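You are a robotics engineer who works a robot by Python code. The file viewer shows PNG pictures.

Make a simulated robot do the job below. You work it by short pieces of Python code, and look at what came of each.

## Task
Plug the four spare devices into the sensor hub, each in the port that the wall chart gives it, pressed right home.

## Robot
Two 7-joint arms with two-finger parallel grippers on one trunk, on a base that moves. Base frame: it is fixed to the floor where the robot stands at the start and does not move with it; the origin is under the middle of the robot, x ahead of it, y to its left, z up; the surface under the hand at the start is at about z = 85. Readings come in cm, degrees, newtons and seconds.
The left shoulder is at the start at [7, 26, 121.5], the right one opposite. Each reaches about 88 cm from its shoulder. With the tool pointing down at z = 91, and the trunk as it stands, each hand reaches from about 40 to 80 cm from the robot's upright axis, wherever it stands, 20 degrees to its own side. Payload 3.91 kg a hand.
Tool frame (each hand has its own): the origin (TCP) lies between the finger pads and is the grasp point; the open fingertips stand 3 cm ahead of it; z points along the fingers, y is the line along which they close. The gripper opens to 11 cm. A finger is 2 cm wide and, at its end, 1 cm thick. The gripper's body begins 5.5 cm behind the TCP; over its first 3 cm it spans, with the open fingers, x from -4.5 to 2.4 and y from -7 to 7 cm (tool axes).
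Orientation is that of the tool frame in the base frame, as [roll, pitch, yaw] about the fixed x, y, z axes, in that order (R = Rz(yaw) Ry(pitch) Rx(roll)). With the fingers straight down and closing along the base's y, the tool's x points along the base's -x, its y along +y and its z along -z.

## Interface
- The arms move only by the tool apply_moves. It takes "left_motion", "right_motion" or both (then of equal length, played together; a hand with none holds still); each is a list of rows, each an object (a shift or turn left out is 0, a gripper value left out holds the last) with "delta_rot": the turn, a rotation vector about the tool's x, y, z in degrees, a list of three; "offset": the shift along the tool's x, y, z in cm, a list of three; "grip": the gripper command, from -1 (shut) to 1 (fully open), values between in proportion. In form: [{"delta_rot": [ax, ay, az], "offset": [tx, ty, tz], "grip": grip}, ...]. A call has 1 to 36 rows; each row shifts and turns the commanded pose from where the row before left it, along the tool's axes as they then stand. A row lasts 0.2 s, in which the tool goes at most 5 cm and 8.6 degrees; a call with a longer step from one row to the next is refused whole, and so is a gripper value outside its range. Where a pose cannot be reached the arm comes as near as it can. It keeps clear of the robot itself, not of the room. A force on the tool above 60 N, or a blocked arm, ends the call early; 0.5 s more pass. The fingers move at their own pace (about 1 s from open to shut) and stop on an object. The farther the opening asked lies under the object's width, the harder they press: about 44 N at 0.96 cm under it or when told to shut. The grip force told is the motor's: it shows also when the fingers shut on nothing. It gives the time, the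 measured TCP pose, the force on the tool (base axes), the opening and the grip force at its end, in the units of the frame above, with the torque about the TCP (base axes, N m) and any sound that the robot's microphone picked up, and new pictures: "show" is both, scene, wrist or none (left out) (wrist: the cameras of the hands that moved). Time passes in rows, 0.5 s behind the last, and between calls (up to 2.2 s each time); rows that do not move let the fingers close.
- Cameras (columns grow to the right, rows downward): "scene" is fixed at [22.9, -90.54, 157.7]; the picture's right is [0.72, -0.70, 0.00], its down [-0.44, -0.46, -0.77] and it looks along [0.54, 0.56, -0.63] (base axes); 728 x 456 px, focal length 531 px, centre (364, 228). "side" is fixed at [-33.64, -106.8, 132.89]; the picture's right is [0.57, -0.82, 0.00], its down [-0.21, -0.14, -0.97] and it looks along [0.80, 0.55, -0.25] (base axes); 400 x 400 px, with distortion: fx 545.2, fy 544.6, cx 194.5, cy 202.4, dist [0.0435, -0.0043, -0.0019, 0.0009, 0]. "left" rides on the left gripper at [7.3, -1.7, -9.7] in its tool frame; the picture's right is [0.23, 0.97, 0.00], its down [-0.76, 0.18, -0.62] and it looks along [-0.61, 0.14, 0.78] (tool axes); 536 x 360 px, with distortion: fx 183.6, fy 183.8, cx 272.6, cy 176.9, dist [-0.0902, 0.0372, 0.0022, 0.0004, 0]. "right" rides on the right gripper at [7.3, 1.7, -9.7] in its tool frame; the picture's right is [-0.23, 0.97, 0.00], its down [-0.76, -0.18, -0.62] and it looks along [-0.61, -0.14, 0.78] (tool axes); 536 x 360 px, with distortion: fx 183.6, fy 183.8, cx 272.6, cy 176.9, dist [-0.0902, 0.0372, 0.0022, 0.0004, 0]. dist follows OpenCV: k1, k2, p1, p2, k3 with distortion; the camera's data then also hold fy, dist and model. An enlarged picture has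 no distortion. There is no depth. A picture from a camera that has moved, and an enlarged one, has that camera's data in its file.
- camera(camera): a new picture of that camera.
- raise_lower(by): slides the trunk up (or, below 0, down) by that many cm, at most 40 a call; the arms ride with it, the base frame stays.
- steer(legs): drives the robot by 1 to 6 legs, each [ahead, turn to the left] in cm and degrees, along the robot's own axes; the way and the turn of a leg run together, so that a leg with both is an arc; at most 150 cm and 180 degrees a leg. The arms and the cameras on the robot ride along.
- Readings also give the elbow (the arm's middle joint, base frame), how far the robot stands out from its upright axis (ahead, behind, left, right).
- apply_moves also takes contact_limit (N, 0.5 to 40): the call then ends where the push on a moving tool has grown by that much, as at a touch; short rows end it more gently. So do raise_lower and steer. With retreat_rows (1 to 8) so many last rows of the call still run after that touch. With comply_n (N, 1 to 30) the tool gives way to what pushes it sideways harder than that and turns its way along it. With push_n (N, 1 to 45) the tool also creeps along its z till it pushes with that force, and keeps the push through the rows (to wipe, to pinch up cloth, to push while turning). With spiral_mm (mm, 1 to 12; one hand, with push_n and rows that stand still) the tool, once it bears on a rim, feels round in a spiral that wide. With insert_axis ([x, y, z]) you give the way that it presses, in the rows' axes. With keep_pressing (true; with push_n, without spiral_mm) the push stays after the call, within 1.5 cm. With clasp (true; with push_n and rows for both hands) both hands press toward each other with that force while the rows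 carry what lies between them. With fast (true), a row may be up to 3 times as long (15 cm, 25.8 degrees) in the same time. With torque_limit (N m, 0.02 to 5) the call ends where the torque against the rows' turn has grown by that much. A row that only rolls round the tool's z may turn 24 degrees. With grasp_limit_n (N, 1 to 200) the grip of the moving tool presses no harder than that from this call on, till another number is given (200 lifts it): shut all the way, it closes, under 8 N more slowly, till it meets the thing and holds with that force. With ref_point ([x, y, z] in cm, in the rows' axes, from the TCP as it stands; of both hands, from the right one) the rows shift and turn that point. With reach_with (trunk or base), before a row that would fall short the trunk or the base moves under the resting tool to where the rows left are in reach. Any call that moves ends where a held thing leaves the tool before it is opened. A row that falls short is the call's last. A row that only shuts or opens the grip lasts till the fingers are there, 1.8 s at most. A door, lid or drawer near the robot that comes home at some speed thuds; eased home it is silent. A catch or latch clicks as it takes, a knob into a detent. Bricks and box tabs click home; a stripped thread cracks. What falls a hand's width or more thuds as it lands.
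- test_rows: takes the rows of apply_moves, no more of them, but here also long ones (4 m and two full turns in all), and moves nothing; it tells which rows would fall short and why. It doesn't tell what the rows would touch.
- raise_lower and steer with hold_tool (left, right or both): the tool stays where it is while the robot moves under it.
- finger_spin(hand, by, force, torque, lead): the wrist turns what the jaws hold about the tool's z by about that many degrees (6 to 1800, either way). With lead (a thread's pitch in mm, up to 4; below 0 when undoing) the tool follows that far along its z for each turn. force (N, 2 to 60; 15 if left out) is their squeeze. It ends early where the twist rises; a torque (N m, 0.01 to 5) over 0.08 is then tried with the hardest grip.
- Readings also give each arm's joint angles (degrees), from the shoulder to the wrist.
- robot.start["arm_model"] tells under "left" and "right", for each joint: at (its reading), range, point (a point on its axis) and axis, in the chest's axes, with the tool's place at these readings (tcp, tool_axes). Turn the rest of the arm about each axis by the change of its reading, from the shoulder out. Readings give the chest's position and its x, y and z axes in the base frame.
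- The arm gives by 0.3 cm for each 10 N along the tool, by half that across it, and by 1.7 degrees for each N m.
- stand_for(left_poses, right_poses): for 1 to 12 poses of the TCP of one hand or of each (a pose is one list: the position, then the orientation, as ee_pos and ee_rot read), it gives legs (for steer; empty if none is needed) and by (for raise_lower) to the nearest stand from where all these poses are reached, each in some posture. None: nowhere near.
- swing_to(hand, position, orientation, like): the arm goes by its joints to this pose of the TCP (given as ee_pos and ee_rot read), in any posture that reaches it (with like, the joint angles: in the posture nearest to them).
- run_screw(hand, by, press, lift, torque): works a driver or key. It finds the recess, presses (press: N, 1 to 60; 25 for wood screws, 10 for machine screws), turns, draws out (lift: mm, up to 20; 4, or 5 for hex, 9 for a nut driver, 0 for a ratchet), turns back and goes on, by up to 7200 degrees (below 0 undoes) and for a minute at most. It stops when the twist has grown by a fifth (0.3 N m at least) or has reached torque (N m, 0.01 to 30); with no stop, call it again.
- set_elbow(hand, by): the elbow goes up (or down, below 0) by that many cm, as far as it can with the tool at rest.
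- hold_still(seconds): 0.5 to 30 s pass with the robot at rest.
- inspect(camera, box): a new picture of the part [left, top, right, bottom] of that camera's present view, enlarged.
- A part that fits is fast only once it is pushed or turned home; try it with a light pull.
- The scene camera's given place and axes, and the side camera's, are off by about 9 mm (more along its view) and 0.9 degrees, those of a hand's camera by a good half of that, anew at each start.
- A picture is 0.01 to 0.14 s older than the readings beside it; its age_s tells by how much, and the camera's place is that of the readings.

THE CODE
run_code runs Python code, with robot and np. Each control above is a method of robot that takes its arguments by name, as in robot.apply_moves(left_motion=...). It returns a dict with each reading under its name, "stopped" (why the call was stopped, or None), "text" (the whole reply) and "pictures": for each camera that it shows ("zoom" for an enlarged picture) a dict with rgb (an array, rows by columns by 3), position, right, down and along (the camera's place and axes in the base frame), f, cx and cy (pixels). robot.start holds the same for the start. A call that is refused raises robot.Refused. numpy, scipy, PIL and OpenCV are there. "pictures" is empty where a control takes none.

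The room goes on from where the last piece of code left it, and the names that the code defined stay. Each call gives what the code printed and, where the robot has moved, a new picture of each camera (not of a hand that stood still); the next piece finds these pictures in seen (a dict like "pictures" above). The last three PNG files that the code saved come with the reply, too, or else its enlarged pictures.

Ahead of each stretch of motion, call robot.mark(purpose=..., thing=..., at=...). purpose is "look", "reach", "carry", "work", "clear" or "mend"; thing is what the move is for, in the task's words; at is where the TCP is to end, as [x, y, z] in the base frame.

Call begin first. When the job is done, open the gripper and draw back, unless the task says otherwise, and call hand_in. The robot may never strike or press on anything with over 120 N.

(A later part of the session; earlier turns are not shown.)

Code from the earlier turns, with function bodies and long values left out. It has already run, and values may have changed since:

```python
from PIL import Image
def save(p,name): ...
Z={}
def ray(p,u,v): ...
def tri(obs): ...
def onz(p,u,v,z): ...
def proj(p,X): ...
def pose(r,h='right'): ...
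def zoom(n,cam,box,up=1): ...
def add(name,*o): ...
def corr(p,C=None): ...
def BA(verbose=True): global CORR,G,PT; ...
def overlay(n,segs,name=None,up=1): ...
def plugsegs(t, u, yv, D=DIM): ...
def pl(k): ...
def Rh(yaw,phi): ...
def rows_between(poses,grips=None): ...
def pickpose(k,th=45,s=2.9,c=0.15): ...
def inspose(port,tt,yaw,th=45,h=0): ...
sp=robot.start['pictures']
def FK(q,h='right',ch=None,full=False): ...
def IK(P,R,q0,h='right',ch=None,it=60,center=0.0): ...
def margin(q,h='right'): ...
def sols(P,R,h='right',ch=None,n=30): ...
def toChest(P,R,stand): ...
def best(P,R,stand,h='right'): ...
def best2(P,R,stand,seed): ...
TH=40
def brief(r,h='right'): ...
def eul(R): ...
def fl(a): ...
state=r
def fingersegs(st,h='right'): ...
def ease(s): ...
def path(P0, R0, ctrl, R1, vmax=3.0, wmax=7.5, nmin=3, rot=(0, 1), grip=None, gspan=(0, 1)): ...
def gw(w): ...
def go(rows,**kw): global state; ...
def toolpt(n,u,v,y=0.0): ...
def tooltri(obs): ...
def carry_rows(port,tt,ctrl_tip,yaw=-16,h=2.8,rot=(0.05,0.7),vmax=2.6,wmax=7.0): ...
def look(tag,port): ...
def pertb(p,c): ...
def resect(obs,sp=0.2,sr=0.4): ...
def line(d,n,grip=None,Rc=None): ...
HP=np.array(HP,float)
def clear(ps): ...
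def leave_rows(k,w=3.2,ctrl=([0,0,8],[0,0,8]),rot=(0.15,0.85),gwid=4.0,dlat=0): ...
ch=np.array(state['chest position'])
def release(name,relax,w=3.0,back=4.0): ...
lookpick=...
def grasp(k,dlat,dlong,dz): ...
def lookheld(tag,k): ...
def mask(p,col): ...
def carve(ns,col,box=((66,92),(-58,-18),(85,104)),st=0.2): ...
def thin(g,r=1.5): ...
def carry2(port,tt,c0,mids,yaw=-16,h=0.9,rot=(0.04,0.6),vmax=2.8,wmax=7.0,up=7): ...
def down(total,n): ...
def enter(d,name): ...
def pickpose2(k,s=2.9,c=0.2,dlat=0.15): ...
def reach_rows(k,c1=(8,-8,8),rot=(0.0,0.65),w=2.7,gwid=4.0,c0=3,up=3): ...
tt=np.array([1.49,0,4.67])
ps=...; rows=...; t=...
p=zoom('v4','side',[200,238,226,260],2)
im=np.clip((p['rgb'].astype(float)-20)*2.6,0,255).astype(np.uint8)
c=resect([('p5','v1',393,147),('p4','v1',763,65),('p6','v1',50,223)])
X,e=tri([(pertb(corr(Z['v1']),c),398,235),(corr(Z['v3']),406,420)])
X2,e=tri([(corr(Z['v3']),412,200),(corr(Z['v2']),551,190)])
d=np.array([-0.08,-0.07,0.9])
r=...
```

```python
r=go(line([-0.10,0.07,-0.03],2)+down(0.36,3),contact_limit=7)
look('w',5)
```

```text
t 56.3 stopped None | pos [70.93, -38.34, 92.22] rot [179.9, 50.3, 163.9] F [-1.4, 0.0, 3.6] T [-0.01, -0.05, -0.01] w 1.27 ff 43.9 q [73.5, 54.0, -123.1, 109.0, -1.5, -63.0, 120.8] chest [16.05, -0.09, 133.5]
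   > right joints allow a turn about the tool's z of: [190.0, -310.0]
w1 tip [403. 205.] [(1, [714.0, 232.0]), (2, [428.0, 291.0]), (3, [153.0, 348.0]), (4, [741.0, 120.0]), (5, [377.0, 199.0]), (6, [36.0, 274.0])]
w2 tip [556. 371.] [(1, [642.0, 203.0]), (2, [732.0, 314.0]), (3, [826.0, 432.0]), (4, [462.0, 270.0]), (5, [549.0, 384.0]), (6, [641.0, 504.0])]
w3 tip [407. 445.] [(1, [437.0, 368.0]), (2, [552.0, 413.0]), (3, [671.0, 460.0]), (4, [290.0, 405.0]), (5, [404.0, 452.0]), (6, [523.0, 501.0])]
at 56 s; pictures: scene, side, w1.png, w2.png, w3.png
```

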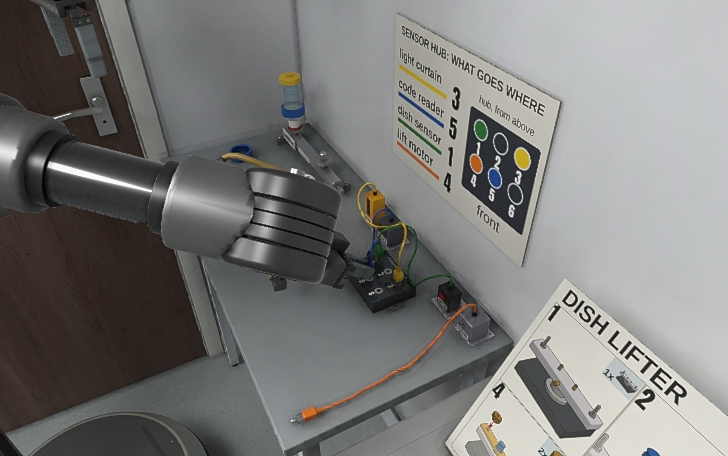

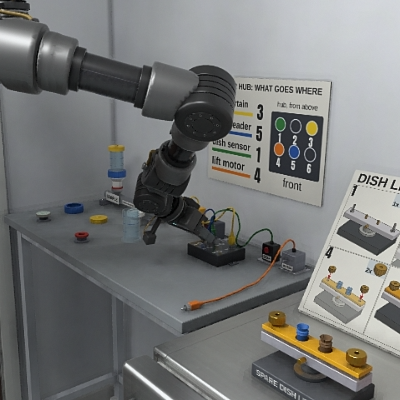

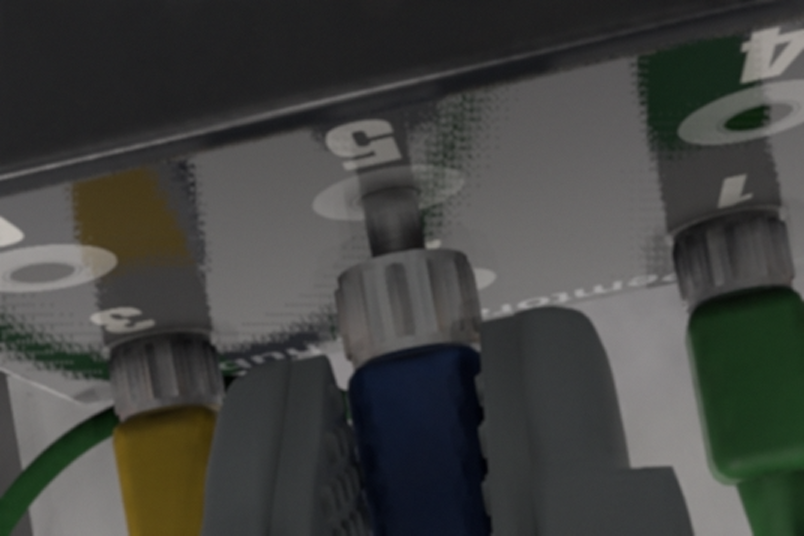

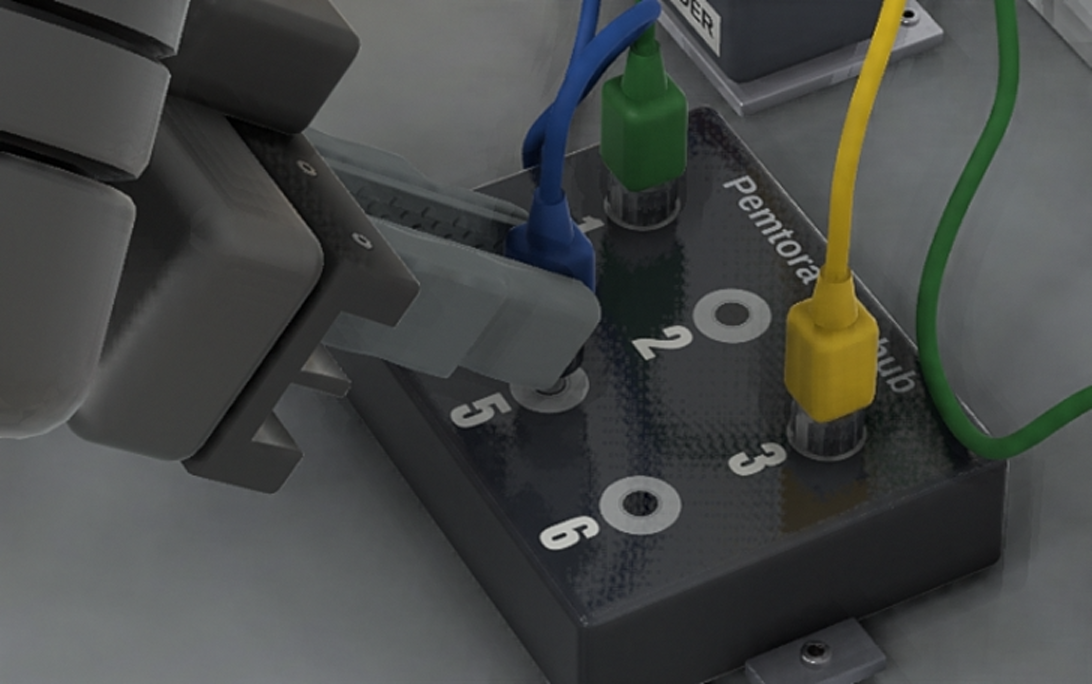

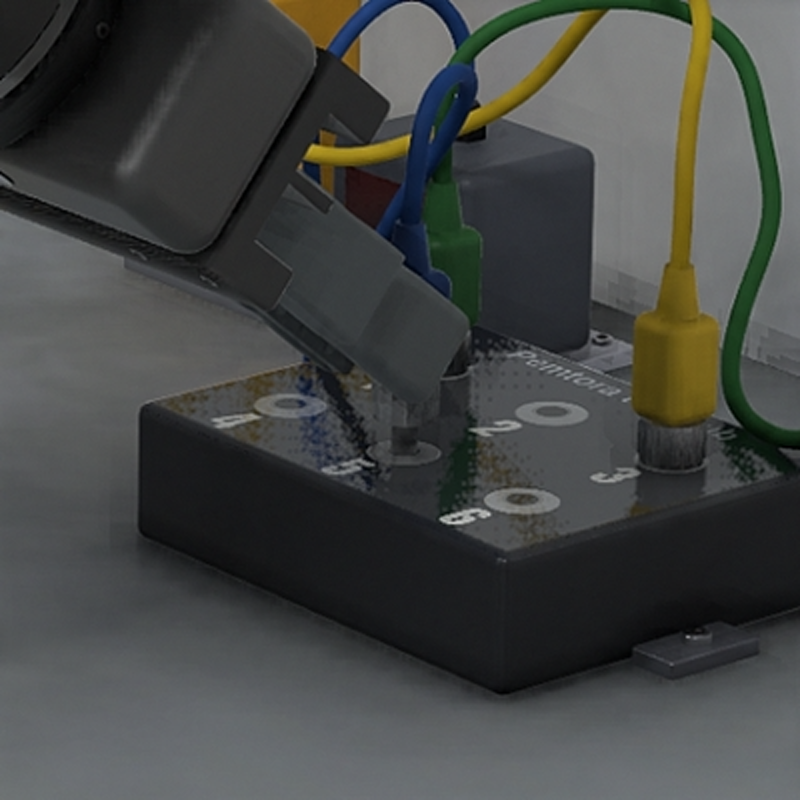

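```python
r=go(down(1.25,6),contact_limit=20)
look('x',5)
```

```text
t 57.9 stopped None | pos [70.83, -38.31, 91.42] rot [-179.9, 51.1, 163.8] F [0.8, -2.8, 14.5] T [-0.18, -0.34, -0.05] w 1.27 ff 44.3 q [72.5, 53.0, -124.8, 107.6, 3.6, -63.4, 118.2] chest [15.87, -0.01, 133.59]
   > right joints allow a turn about the tool's z of: [180.0, -310.0]
   > heard: snap
x1 tip [399. 160.] [(1, [727.0, 244.0]), (2, [436.0, 303.0]), (3, [158.0, 359.0]), (4, [760.0, 154.0]), (5, [389.0, 232.0]), (6, [41.0, 306.0])]
x2 tip [555. 382.] [(1, [642.0, 184.0]), (2, [732.0, 295.0]), (3, [826.0, 412.0]), (4, [462.0, 250.0]), (5, [549.0, 364.0]), (6, [641.0, 485.0])]
x3 tip [405. 456.] [(1, [437.0, 342.0]), (2, [552.0, 387.0]), (3, [671.0, 435.0]), (4, [290.0, 380.0]), (5, [404.0, 427.0]), (6, [523.0, 475.0])]
at 58 s; pictures: scene, right, side, x1.png, x2.png, x3.png
```

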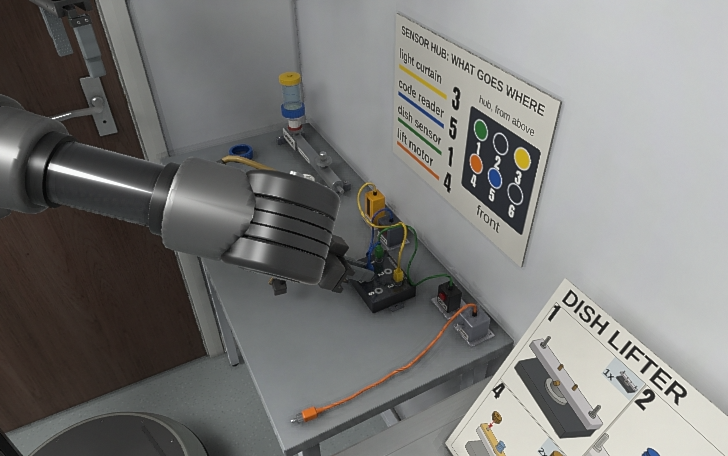

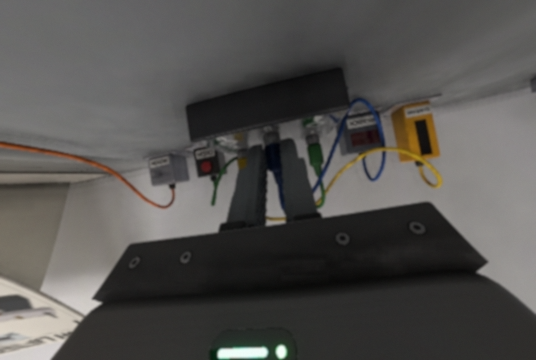

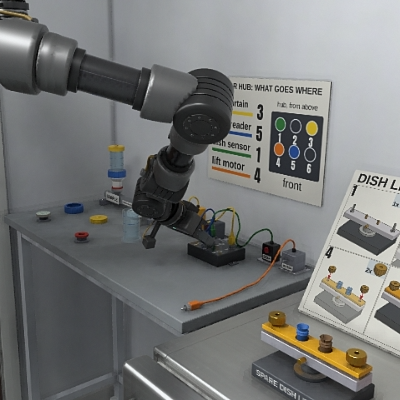

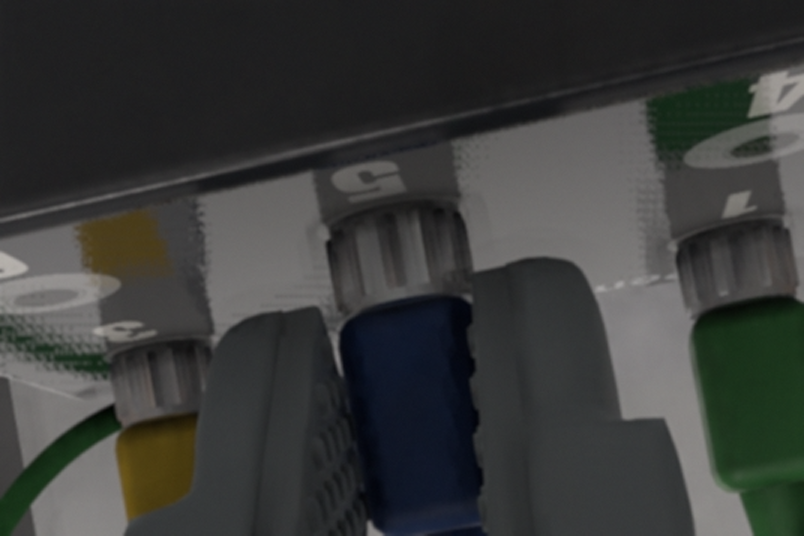

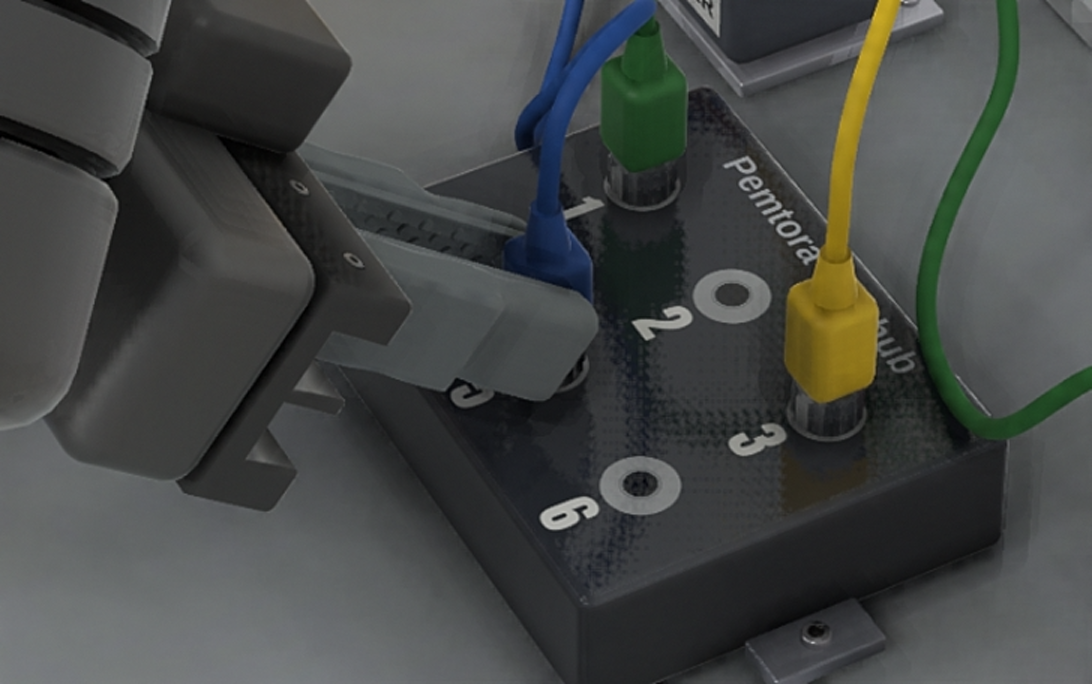

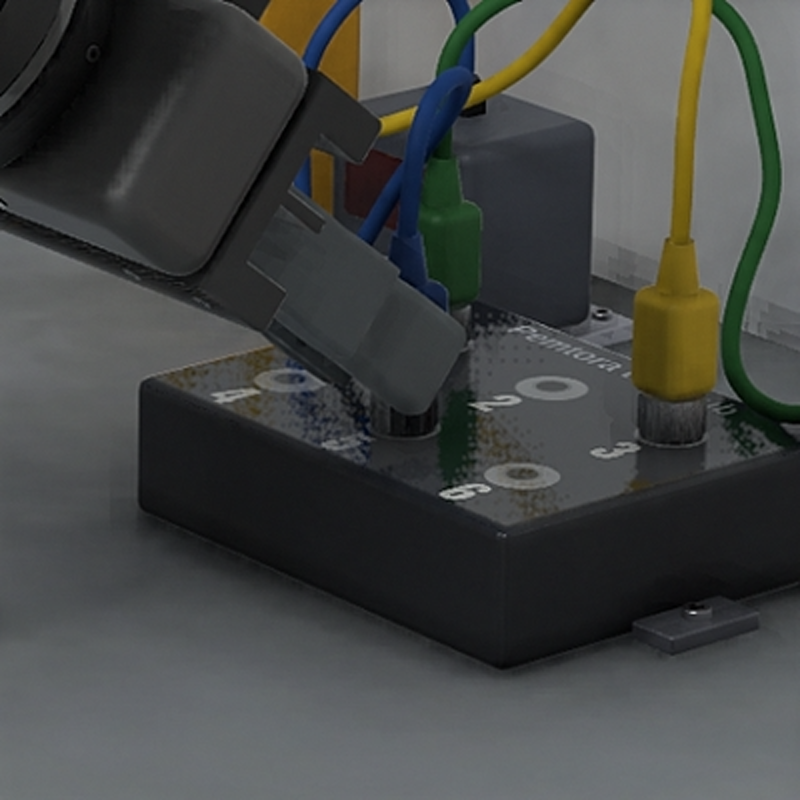

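```python
r=go(line([0,0,1.05],3)+[{},{}])
if r['right_force'][2]<-2.5:
    release('plug of the code reader (blue)',-r['right_force'][2]*0.05,w=2.7)
    for c1,rot in [((2,3,8),(0.05,0.8)),((4,2,6),(0.05,0.75)),((8,0,8),(0.0,0.65)),((10,4,6),(0,0.55)),((2,0,3),(0.05,0.9))]:
        rows,ps,P=reach_rows('o',c1,rot);t=robot.test_rows(right_motion=rows)['text'];print(len(rows),clear(ps),t[:170])
        if t.startswith('every'): break
    for p,R_ in ps: print((p+3*R_[:,2]).round(1),(p+R_@[-4.5,0,-8.5]).round(1),(p-19*R_[:,2]).round(1))
zoom('y1','right',[180,60,450,230],2)
```

```text
t 58.9 stopped None | pos [70.88, -38.47, 91.52] rot [179.9, 49.4, 164.3] F [0.2, 2.3, -8.3] T [0.18, 0.22, 0.08] w 1.27 ff 44.1 q [72.5, 54.0, -122.1, 108.3, -2.2, -62.2, 120.8] chest [16.46, -0.08, 133.62]
   > right joints allow a turn about the tool's z of: [190.0, -310.0]
t 60.6 stopped None | pos [67.91, -37.47, 94.51] rot [-179.8, 49.9, 164.4] F [-1.0, -0.2, -0.2] T [0.01, -0.04, -0.01] w 2.65 ff 0.1 q [74.7, 57.2, -122.4, 117.7, -4.0, -68.4, 120.9] chest [16.06, -0.04, 133.36]
   > right joints allow a turn about the tool's z of: [190.0, -310.0]
19 (np.float64(15.9), np.float64(5.1)) every row is in reach
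[ 70.1 -38.1  92.6] [ 64.4 -36.5 103.4] [ 53.9 -33.5 106.7]
[ 69.7 -38.1  93.2] [ 64.1 -36.5 104.1] [ 53.5 -33.5 107.4]
[ 68.7 -38.4  93.9] [ 63.5 -37.  105. ] [ 53.2 -34.  108.9]
[ 67.  -39.2  94.3] [ 63.  -38.1 106. ] [ 53.1 -35.2 110.9]
[ 65.4 -40.   94.5] [ 62.6 -39.3 106.5] [ 53.2 -36.6 112.4]
[ 63.8 -40.9  94.5] [ 62.2 -40.6 106.7] [ 53.5 -38.  113.7]
[ 62.3 -41.8  94.4] [ 61.8 -41.9 106.7] [ 53.9 -39.5 114.6]
[ 60.7 -42.8  94.2] [ 61.5 -43.2 106.5] [ 54.4 -41.1 115.2]
[ 59.2 -43.7  94. ] [ 61.2 -44.5 106.2] [ 55.  -42.7 115.6]
[ 57.7 -44.6  93.8] [ 61.  -45.8 105.7] [ 55.8 -44.3 115.7]
[ 56.3 -45.4  93.6] [ 60.7 -47.1 105. ] [ 56.6 -45.9 115.6]
[ 54.8 -46.3  93.3] [ 60.4 -48.4 104.1] [ 57.4 -47.6 115.1]
[ 53.5 -47.2  93. ] [ 60.1 -49.7 103.1] [ 58.3 -49.2 114.4]
[ 52.2 -48.   92.6] [ 59.8 -50.9 101.9] [ 59.2 -50.8 113.3]
[ 50.9 -48.8  92.2] [ 59.5 -52.  100.5] [ 60.  -52.3 111.9]
[ 49.7 -49.6  91.6] [ 59.1 -53.2  98.9] [ 60.8 -53.9 110.2]
[ 48.6 -50.4  90.8] [ 58.6 -54.2  96.9] [ 61.5 -55.3 107.9]
[ 47.8 -51.3  88.7] [ 57.9 -55.1  94.6] [ 61.  -56.3 105.5]
[ 47.7 -51.5  87.1] [ 57.8 -55.3  93. ] [ 60.9 -56.5 103.9]
[ 47.7 -51.5  86.5] [ 57.8 -55.3  92.5] [ 60.9 -56.5 103.4]
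at 61 s; pictures: scene, right, side, y1.png
```

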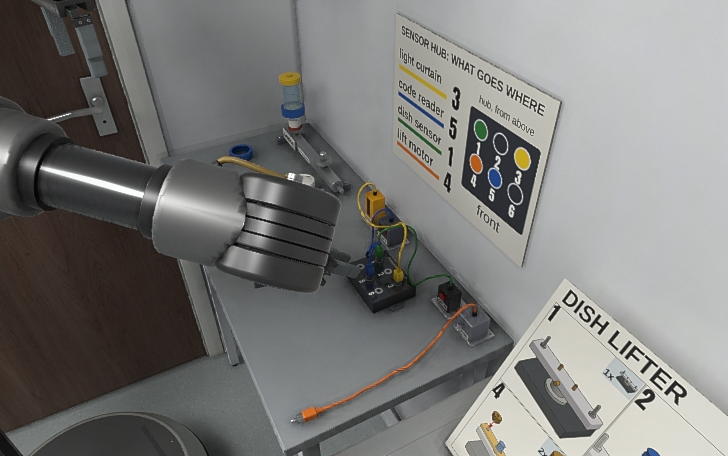

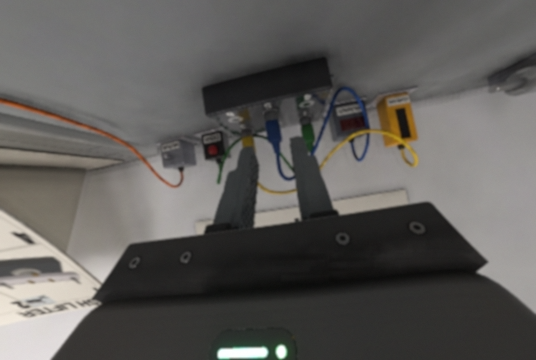

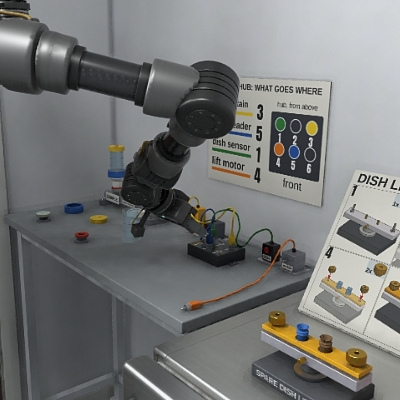

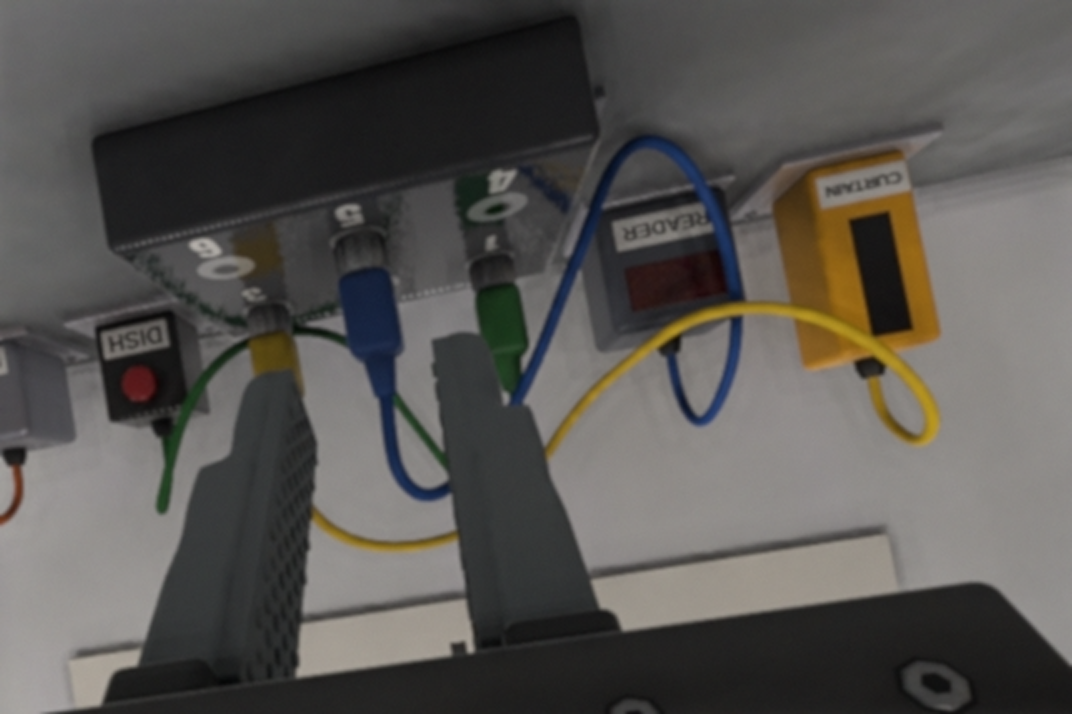

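```python
A,e=tri([(corr(sp['scene']),566,280),(corr(sp['side']),357,169)]);print('poster top left',A,e)
B,e=tri([(corr(sp['scene']),445,443),(corr(sp['side']),298,308)]);print('poster bottom left',B,e)
q=np.array(state['right_joint angles']);dm=9e9
for p,R_ in ps:
    q,e=IK(p,R_,q,ch=ch,it=10,center=2);pts=FK(q,ch=ch,full=True)[2]
    W=np.r_[pts[3:],p+HP@R_.T]
    for s in np.linspace(0,1,20): dm=min(dm,np.linalg.norm(W-(A+s*(B-A)),axis=1).min())
print(q,pts[3:],dm)
if dm>9 and t.startswith('every'):
    robot.mark(purpose='reach',thing='plug of the lift motor (orange)',at=fl(P))
    go(rows)
    lookpick('z','o')
```

```text
poster top left [ 73.05 -73.47 111.66] [0.03, 0.03]
poster bottom left [ 58.89 -68.9   85.9 ] [0.02, 0.02]
[  76.27   51.54 -125.23   65.16  -79.28   33.02  117.86] [[ 47.53 -54.14 125.57]
 [ 64.7  -53.95 109.64]
 [ 60.87 -56.49 103.4 ]
 [ 57.57 -55.23  99.18]] 9.860264026200268
t 64.8 stopped None | pos [49.35, -52.27, 88.65] rot [179.7, -40.0, 159.5] F [0.9, -0.3, -0.1] T [0.02, -0.02, 0.01] w 3.99 ff 0.0 q [77.4, 51.1, -128.7, 65.6, -76.7, 34.9, 118.6] chest [16.14, -0.04, 133.4]
   > right joints allow a turn about the tool's z of: [50.0, -300.0]
at 65 s; pictures: scene, right, side, z1_ov.png, z2_ov.png, z3_ov.png
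```

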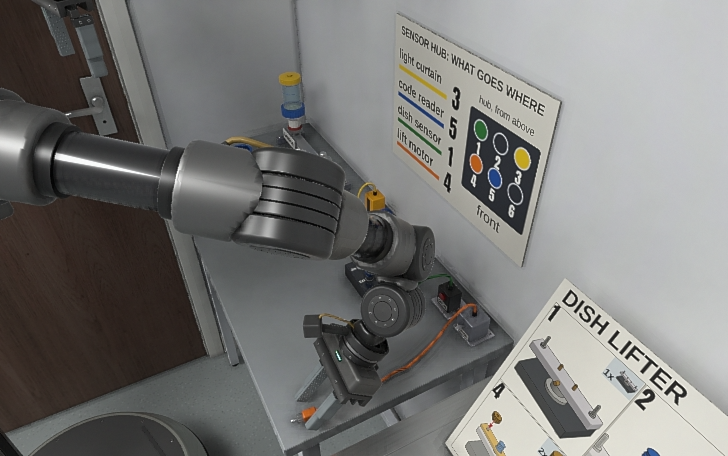

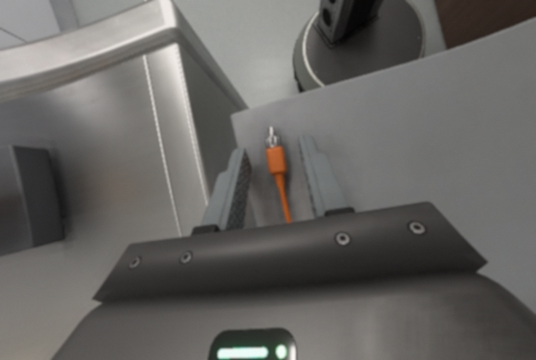

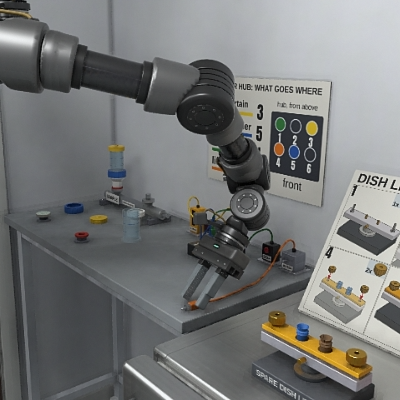

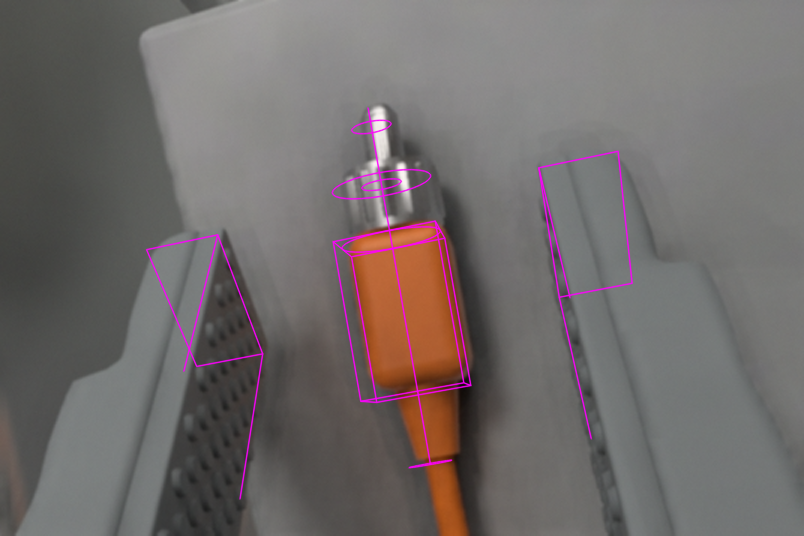

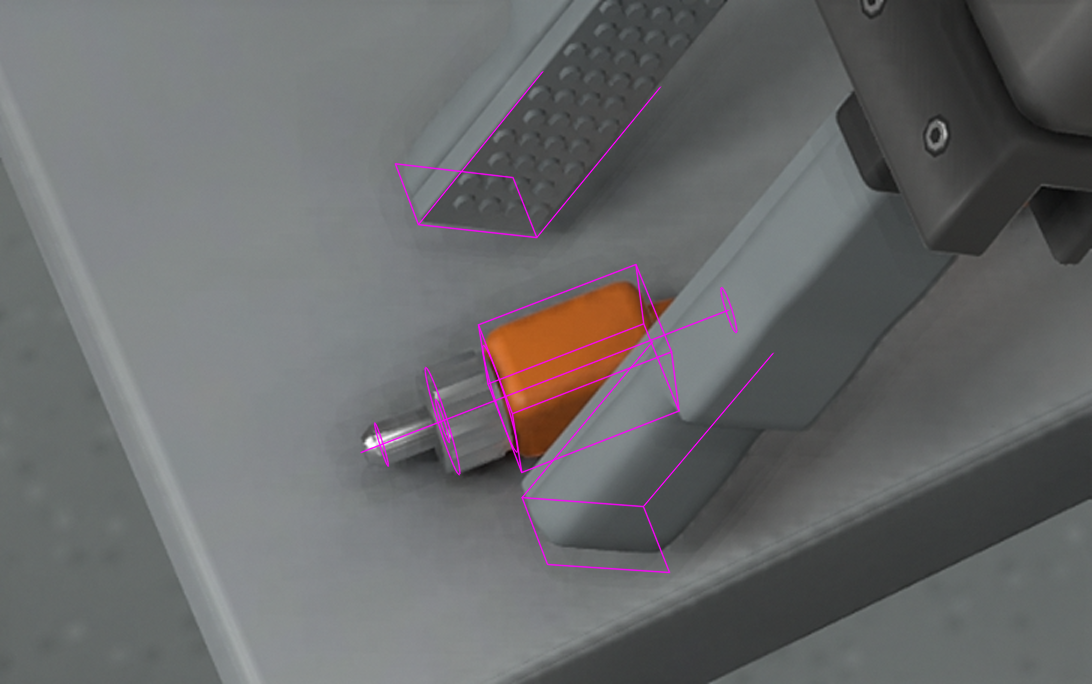

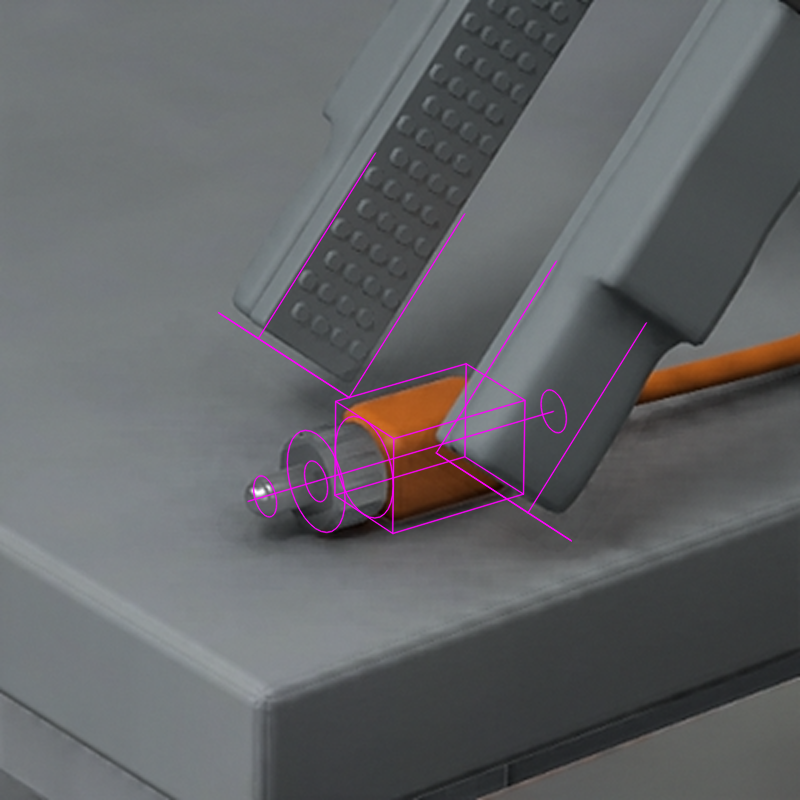

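```python
grasp('o',0.05,0.13,-0.63)
lookheld('aa','o')
```

```text
t 66.3 stopped None | pos [49.52, -52.3, 88.04] rot [179.6, -40.0, 159.4] F [0.8, 0.0, 1.1] T [0.0, 0.01, 0.0] w 1.26 ff 44.6 q [76.4, 50.3, -128.8, 64.0, -76.1, 35.4, 118.1] chest [16.11, -0.05, 133.4]
   > right joints allow a turn about the tool's z of: [50.0, -300.0]
at 66 s; pictures: scene, right, side, aa1.png, aa2.png, aa3.png
```

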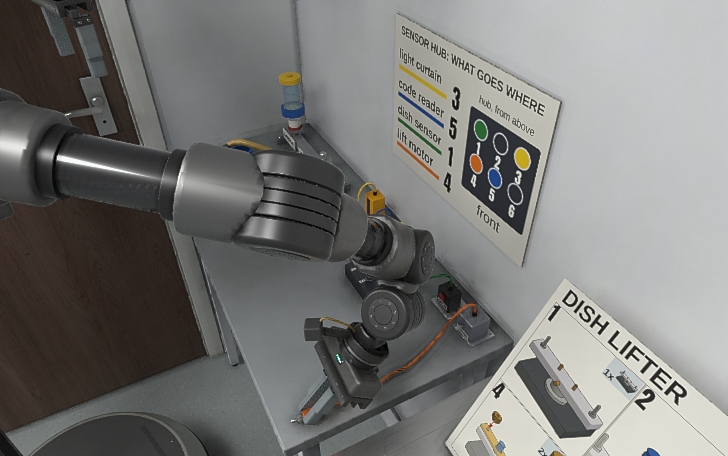

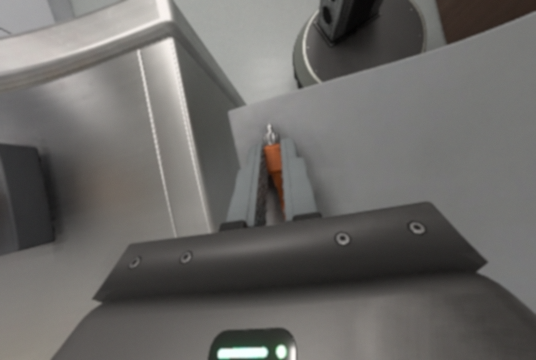

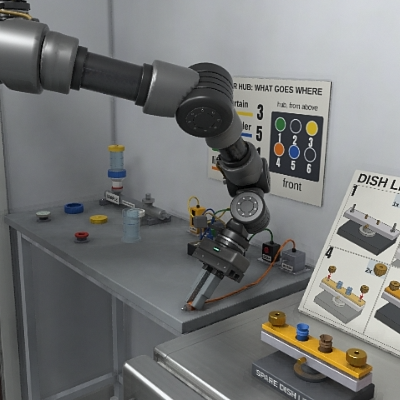

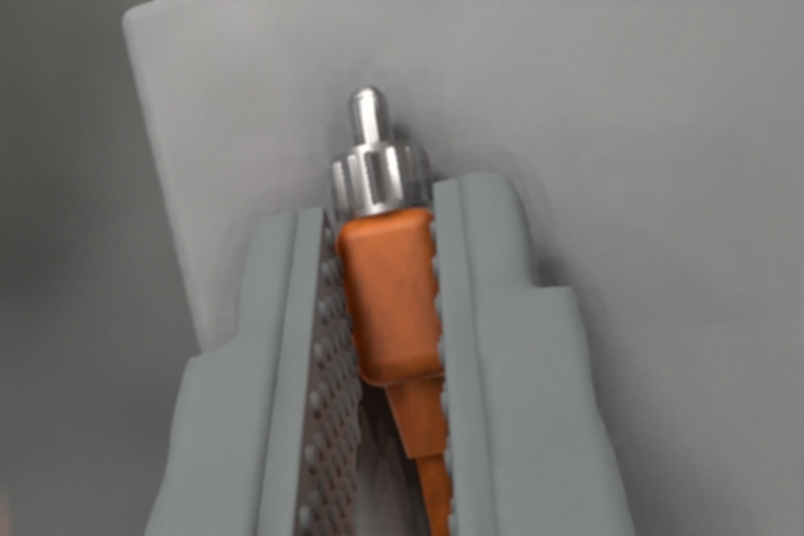

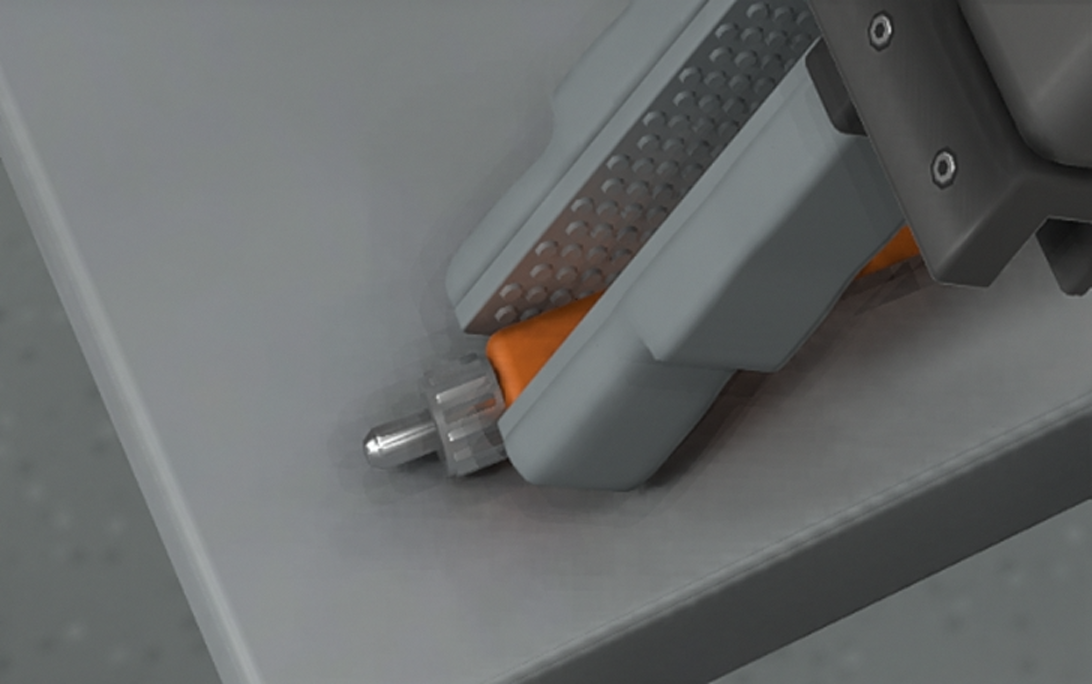

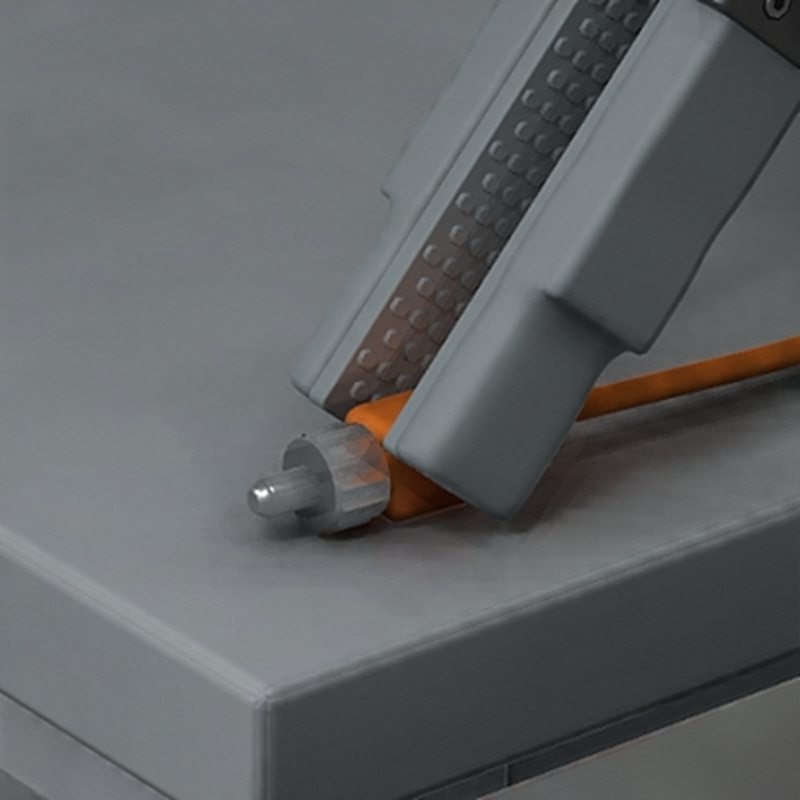

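```python
tt=np.array([1.50,0,4.50])
zoom('bb3','side',[175,190,255,270],2)
gb=thin(carve(['x3','y1'],'b',box=((70,83),(-42,-26),(85,98)),st=0.15),1.0);print(gb[np.argsort(gb[:,1])].round(1))
def carry3(rot):
    Pc,Rc=pose(state);Pi,Ri=inspose(4,tt,-16,TH,h=1.0);off=-Ri@tt
    return path(Pc,Rc,[Pc+[0,0,8],np.array([62,-50,94])+off,np.array([66,-34,94])+off,np.array([70,-33.5,93])+off,Pi+[0,0,3.5],Pi],Ri,vmax=2.6,wmax=7.0,rot=rot)
for rot in [(0.08,0.7),(0.12,0.75),(0.15,0.8),(0.05,0.6)]:
    rows,ps=carry3(rot)
    t=robot.test_rows(right_motion=rows)['text'];print(rot,len(rows),clear(ps),t[:160])
    if t.startswith('every'): break
FP=np.array([(x,y,z) for x in(-1,1) for y in(-1.7,1.7) for z in(3,1.5,0.3)]+[(x,y,z) for x in(-1,1) for y in(-2.4,2.4) for z in(0.3,-2,-5)]+HP[:-4].tolist())
for p,R_ in ps:
    W=p+FP@R_.T;db=np.hypot(np.hypot(W[:,0]-73.16,W[:,1]+39.2),np.maximum(W[:,2]-95.5,0)).min()
    tail=p+R_@(tt-4.8*np.array([.766,0,.643]))
    print((p+R_@tt).round(1),'to blue axis',round(db,1),'tail-device',round(np.linalg.norm(tail-[78.9,-58.9,90.5]),1))
```

```text
[[ 73.9 -39.3  90.8]
 [ 73.7 -39.2  94.1]
 [ 73.2 -39.1  93.1]
 [ 74.4 -39.1  94.6]
 [ 73.3 -39.1  91.6]
 [ 74.4 -39.1  90.5]
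 [ 75.2 -38.9  94.8]
 [ 72.6 -38.9  92.5]
 [ 75.9 -38.8  94.8]
 [ 70.8 -38.3  93.7]
 [ 70.8 -38.2  89.8]
 [ 77.6 -36.5  92.1]
 [ 78.3 -36.2  91.6]
 [ 77.9 -35.8  91.2]
 [ 74.5 -35.8  92.4]
 [ 78.7 -35.7  90.7]
 [ 75.  -35.5  91.9]
 [ 79.5 -35.3  89.7]
 [ 78.  -35.2  90.3]
 [ 79.1 -35.2  89.7]
 [ 79.8 -35.   89.1]
 [ 80.5 -34.8  88.5]
 [ 81.4 -34.6  87.8]
 [ 82.1 -34.4  87.4]
 [ 78.7 -33.1  86.5]
 [ 79.5 -32.6  85.6]
 [ 80.4 -32.1  93. ]
 [ 81.2 -32.   93.4]
 [ 82.  -32.   93.6]
 [ 81.9 -30.9  85.2]
 [ 82.8 -30.6  92.5]
 [ 82.9 -30.3  91.8]
 [ 82.9 -30.   89.1]]
(0.08, 0.7) 22 (np.float64(11.7), np.float64(4.3)) every row is in reach
[ 45.7 -50.8  85.6] to blue axis 16.1 tail-device 29.8
[ 45.8 -50.8  86.2] to blue axis 16.1 tail-device 29.6
[ 46.1 -50.7  87.9] to blue axis 15.7 tail-device 29.1
[ 47.3 -50.2  89.7] to blue axis 14.6 tail-device 28.0
[ 48.7 -49.4  90.6] to blue axis 13.7 tail-device 26.9
[ 50.2 -48.6  91.2] to blue axis 12.9 tail-device 25.9
[ 51.7 -47.6  91.6] to blue axis 12.0 tail-device 25.1
[ 53.1 -46.6  91.9] to blue axis 11.3 tail-device 24.4
[ 54.6 -45.6  92.1] to blue axis 10.8 tail-device 23.9
[ 56.  -44.5  92.2] to blue axis 10.5 tail-device 23.6
[ 57.5 -43.5  92.3] to blue axis 10.5 tail-device 23.4
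[ 58.9 -42.4  92.3] to blue axis 10.8 tail-device 23.4
[ 60.4 -41.4  92.4] to blue axis 10.3 tail-device 23.5
[ 61.8 -40.4  92.5] to blue axis 9.0 tail-device 23.7
[ 63.3 -39.4  92.5] to blue axis 7.8 tail-device 24.0
[ 64.7 -38.5  92.6] to blue axis 6.8 tail-device 24.4
[ 66.2 -37.6  92.7] to blue axis 6.1 tail-device 24.8
[ 67.8 -36.8  92.7] to blue axis 5.0 tail-device 25.2
[ 69.4 -36.   92.7] to blue axis 3.9 tail-device 25.6
[ 71.6 -35.4  92.2] to blue axis 2.6 tail-device 25.5
[ 73.6 -35.5  90.9] to blue axis 2.0 tail-device 24.5
[ 74.1 -35.7  89.5] to blue axis 2.0 tail-device 24.0
[ 74.2 -35.8  89.1] to blue axis 2.0 tail-device 23.9
at 66 s; pictures: scene, side, bb3.png
```

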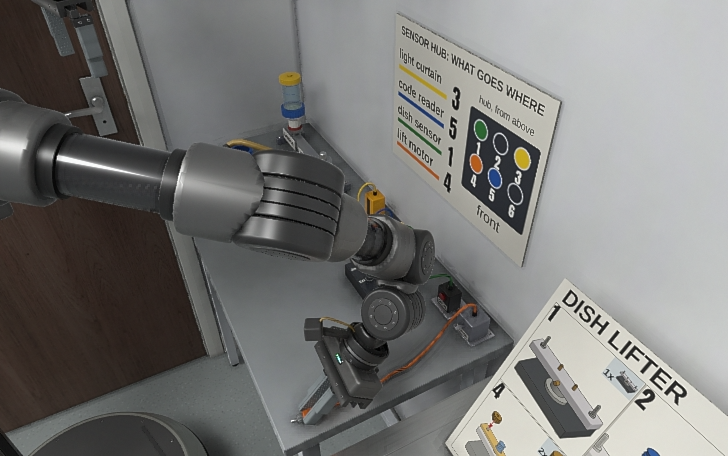

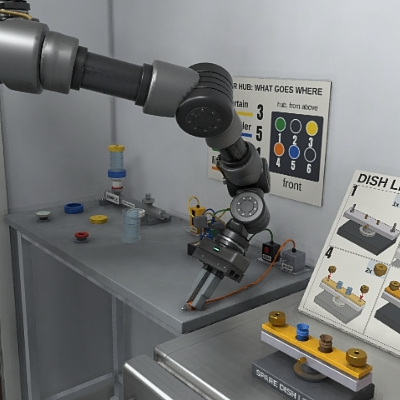

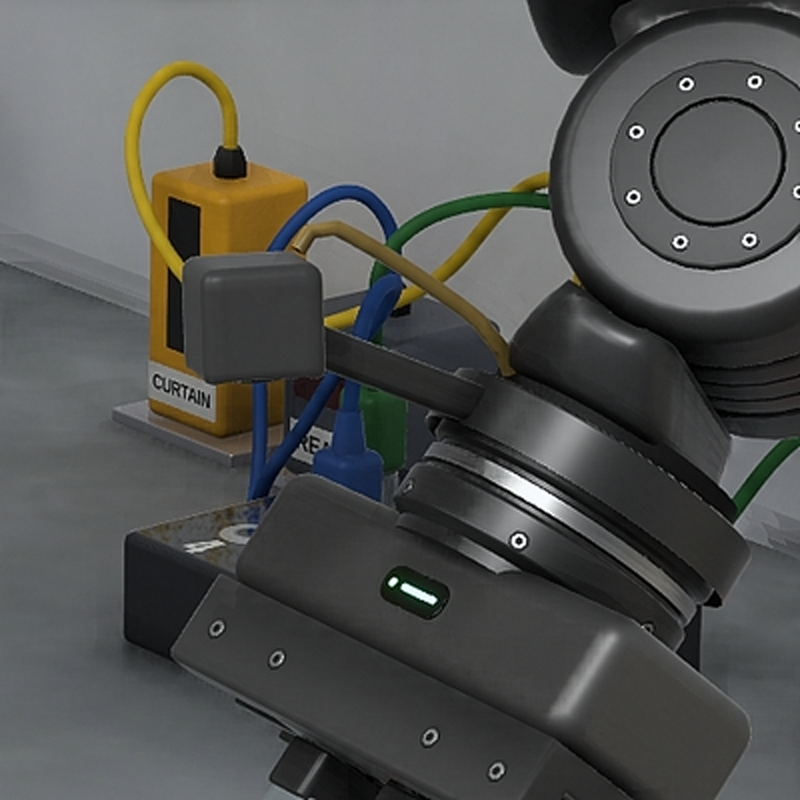

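```python
robot.mark(purpose='carry',thing='plug of the lift motor (orange), to port 4',at=fl(ps[-1][0]))
go(rows)
look('cc',4)
```

```text
t 71.3 stopped None | pos [71.75, -34.88, 93.12] rot [179.9, 49.9, 163.6] F [0.4, 0.4, 0.3] T [-0.01, 0.0, -0.01] w 1.26 ff 43.8 q [76.8, 48.1, -121.8, 109.6, -18.5, -66.4, 137.4] chest [16.17, 0.01, 133.48]
   > right joints allow a turn about the tool's z of: [190.0, -330.0]
cc1 tip [410. 244.] [(1, [434.0, 260.0]), (2, [162.0, 319.0]), (3, [-98.0, 375.0]), (4, [379.0, 151.0]), (5, [38.0, 228.0]), (6, [-281.0, 301.0])]
cc2 tip [550. 355.] [(1, [740.0, 330.0]), (2, [830.0, 441.0]), (3, [924.0, 559.0]), (4, [560.0, 397.0]), (5, [647.0, 511.0]), (6, [739.0, 631.0])]
cc3 tip [404. 418.] [(1, [559.0, 428.0]), (2, [674.0, 473.0]), (3, [793.0, 520.0]), (4, [412.0, 466.0]), (5, [526.0, 512.0]), (6, [645.0, 561.0])]
at 71 s; pictures: scene, right, side, cc1.png, cc2.png, cc3.png
```

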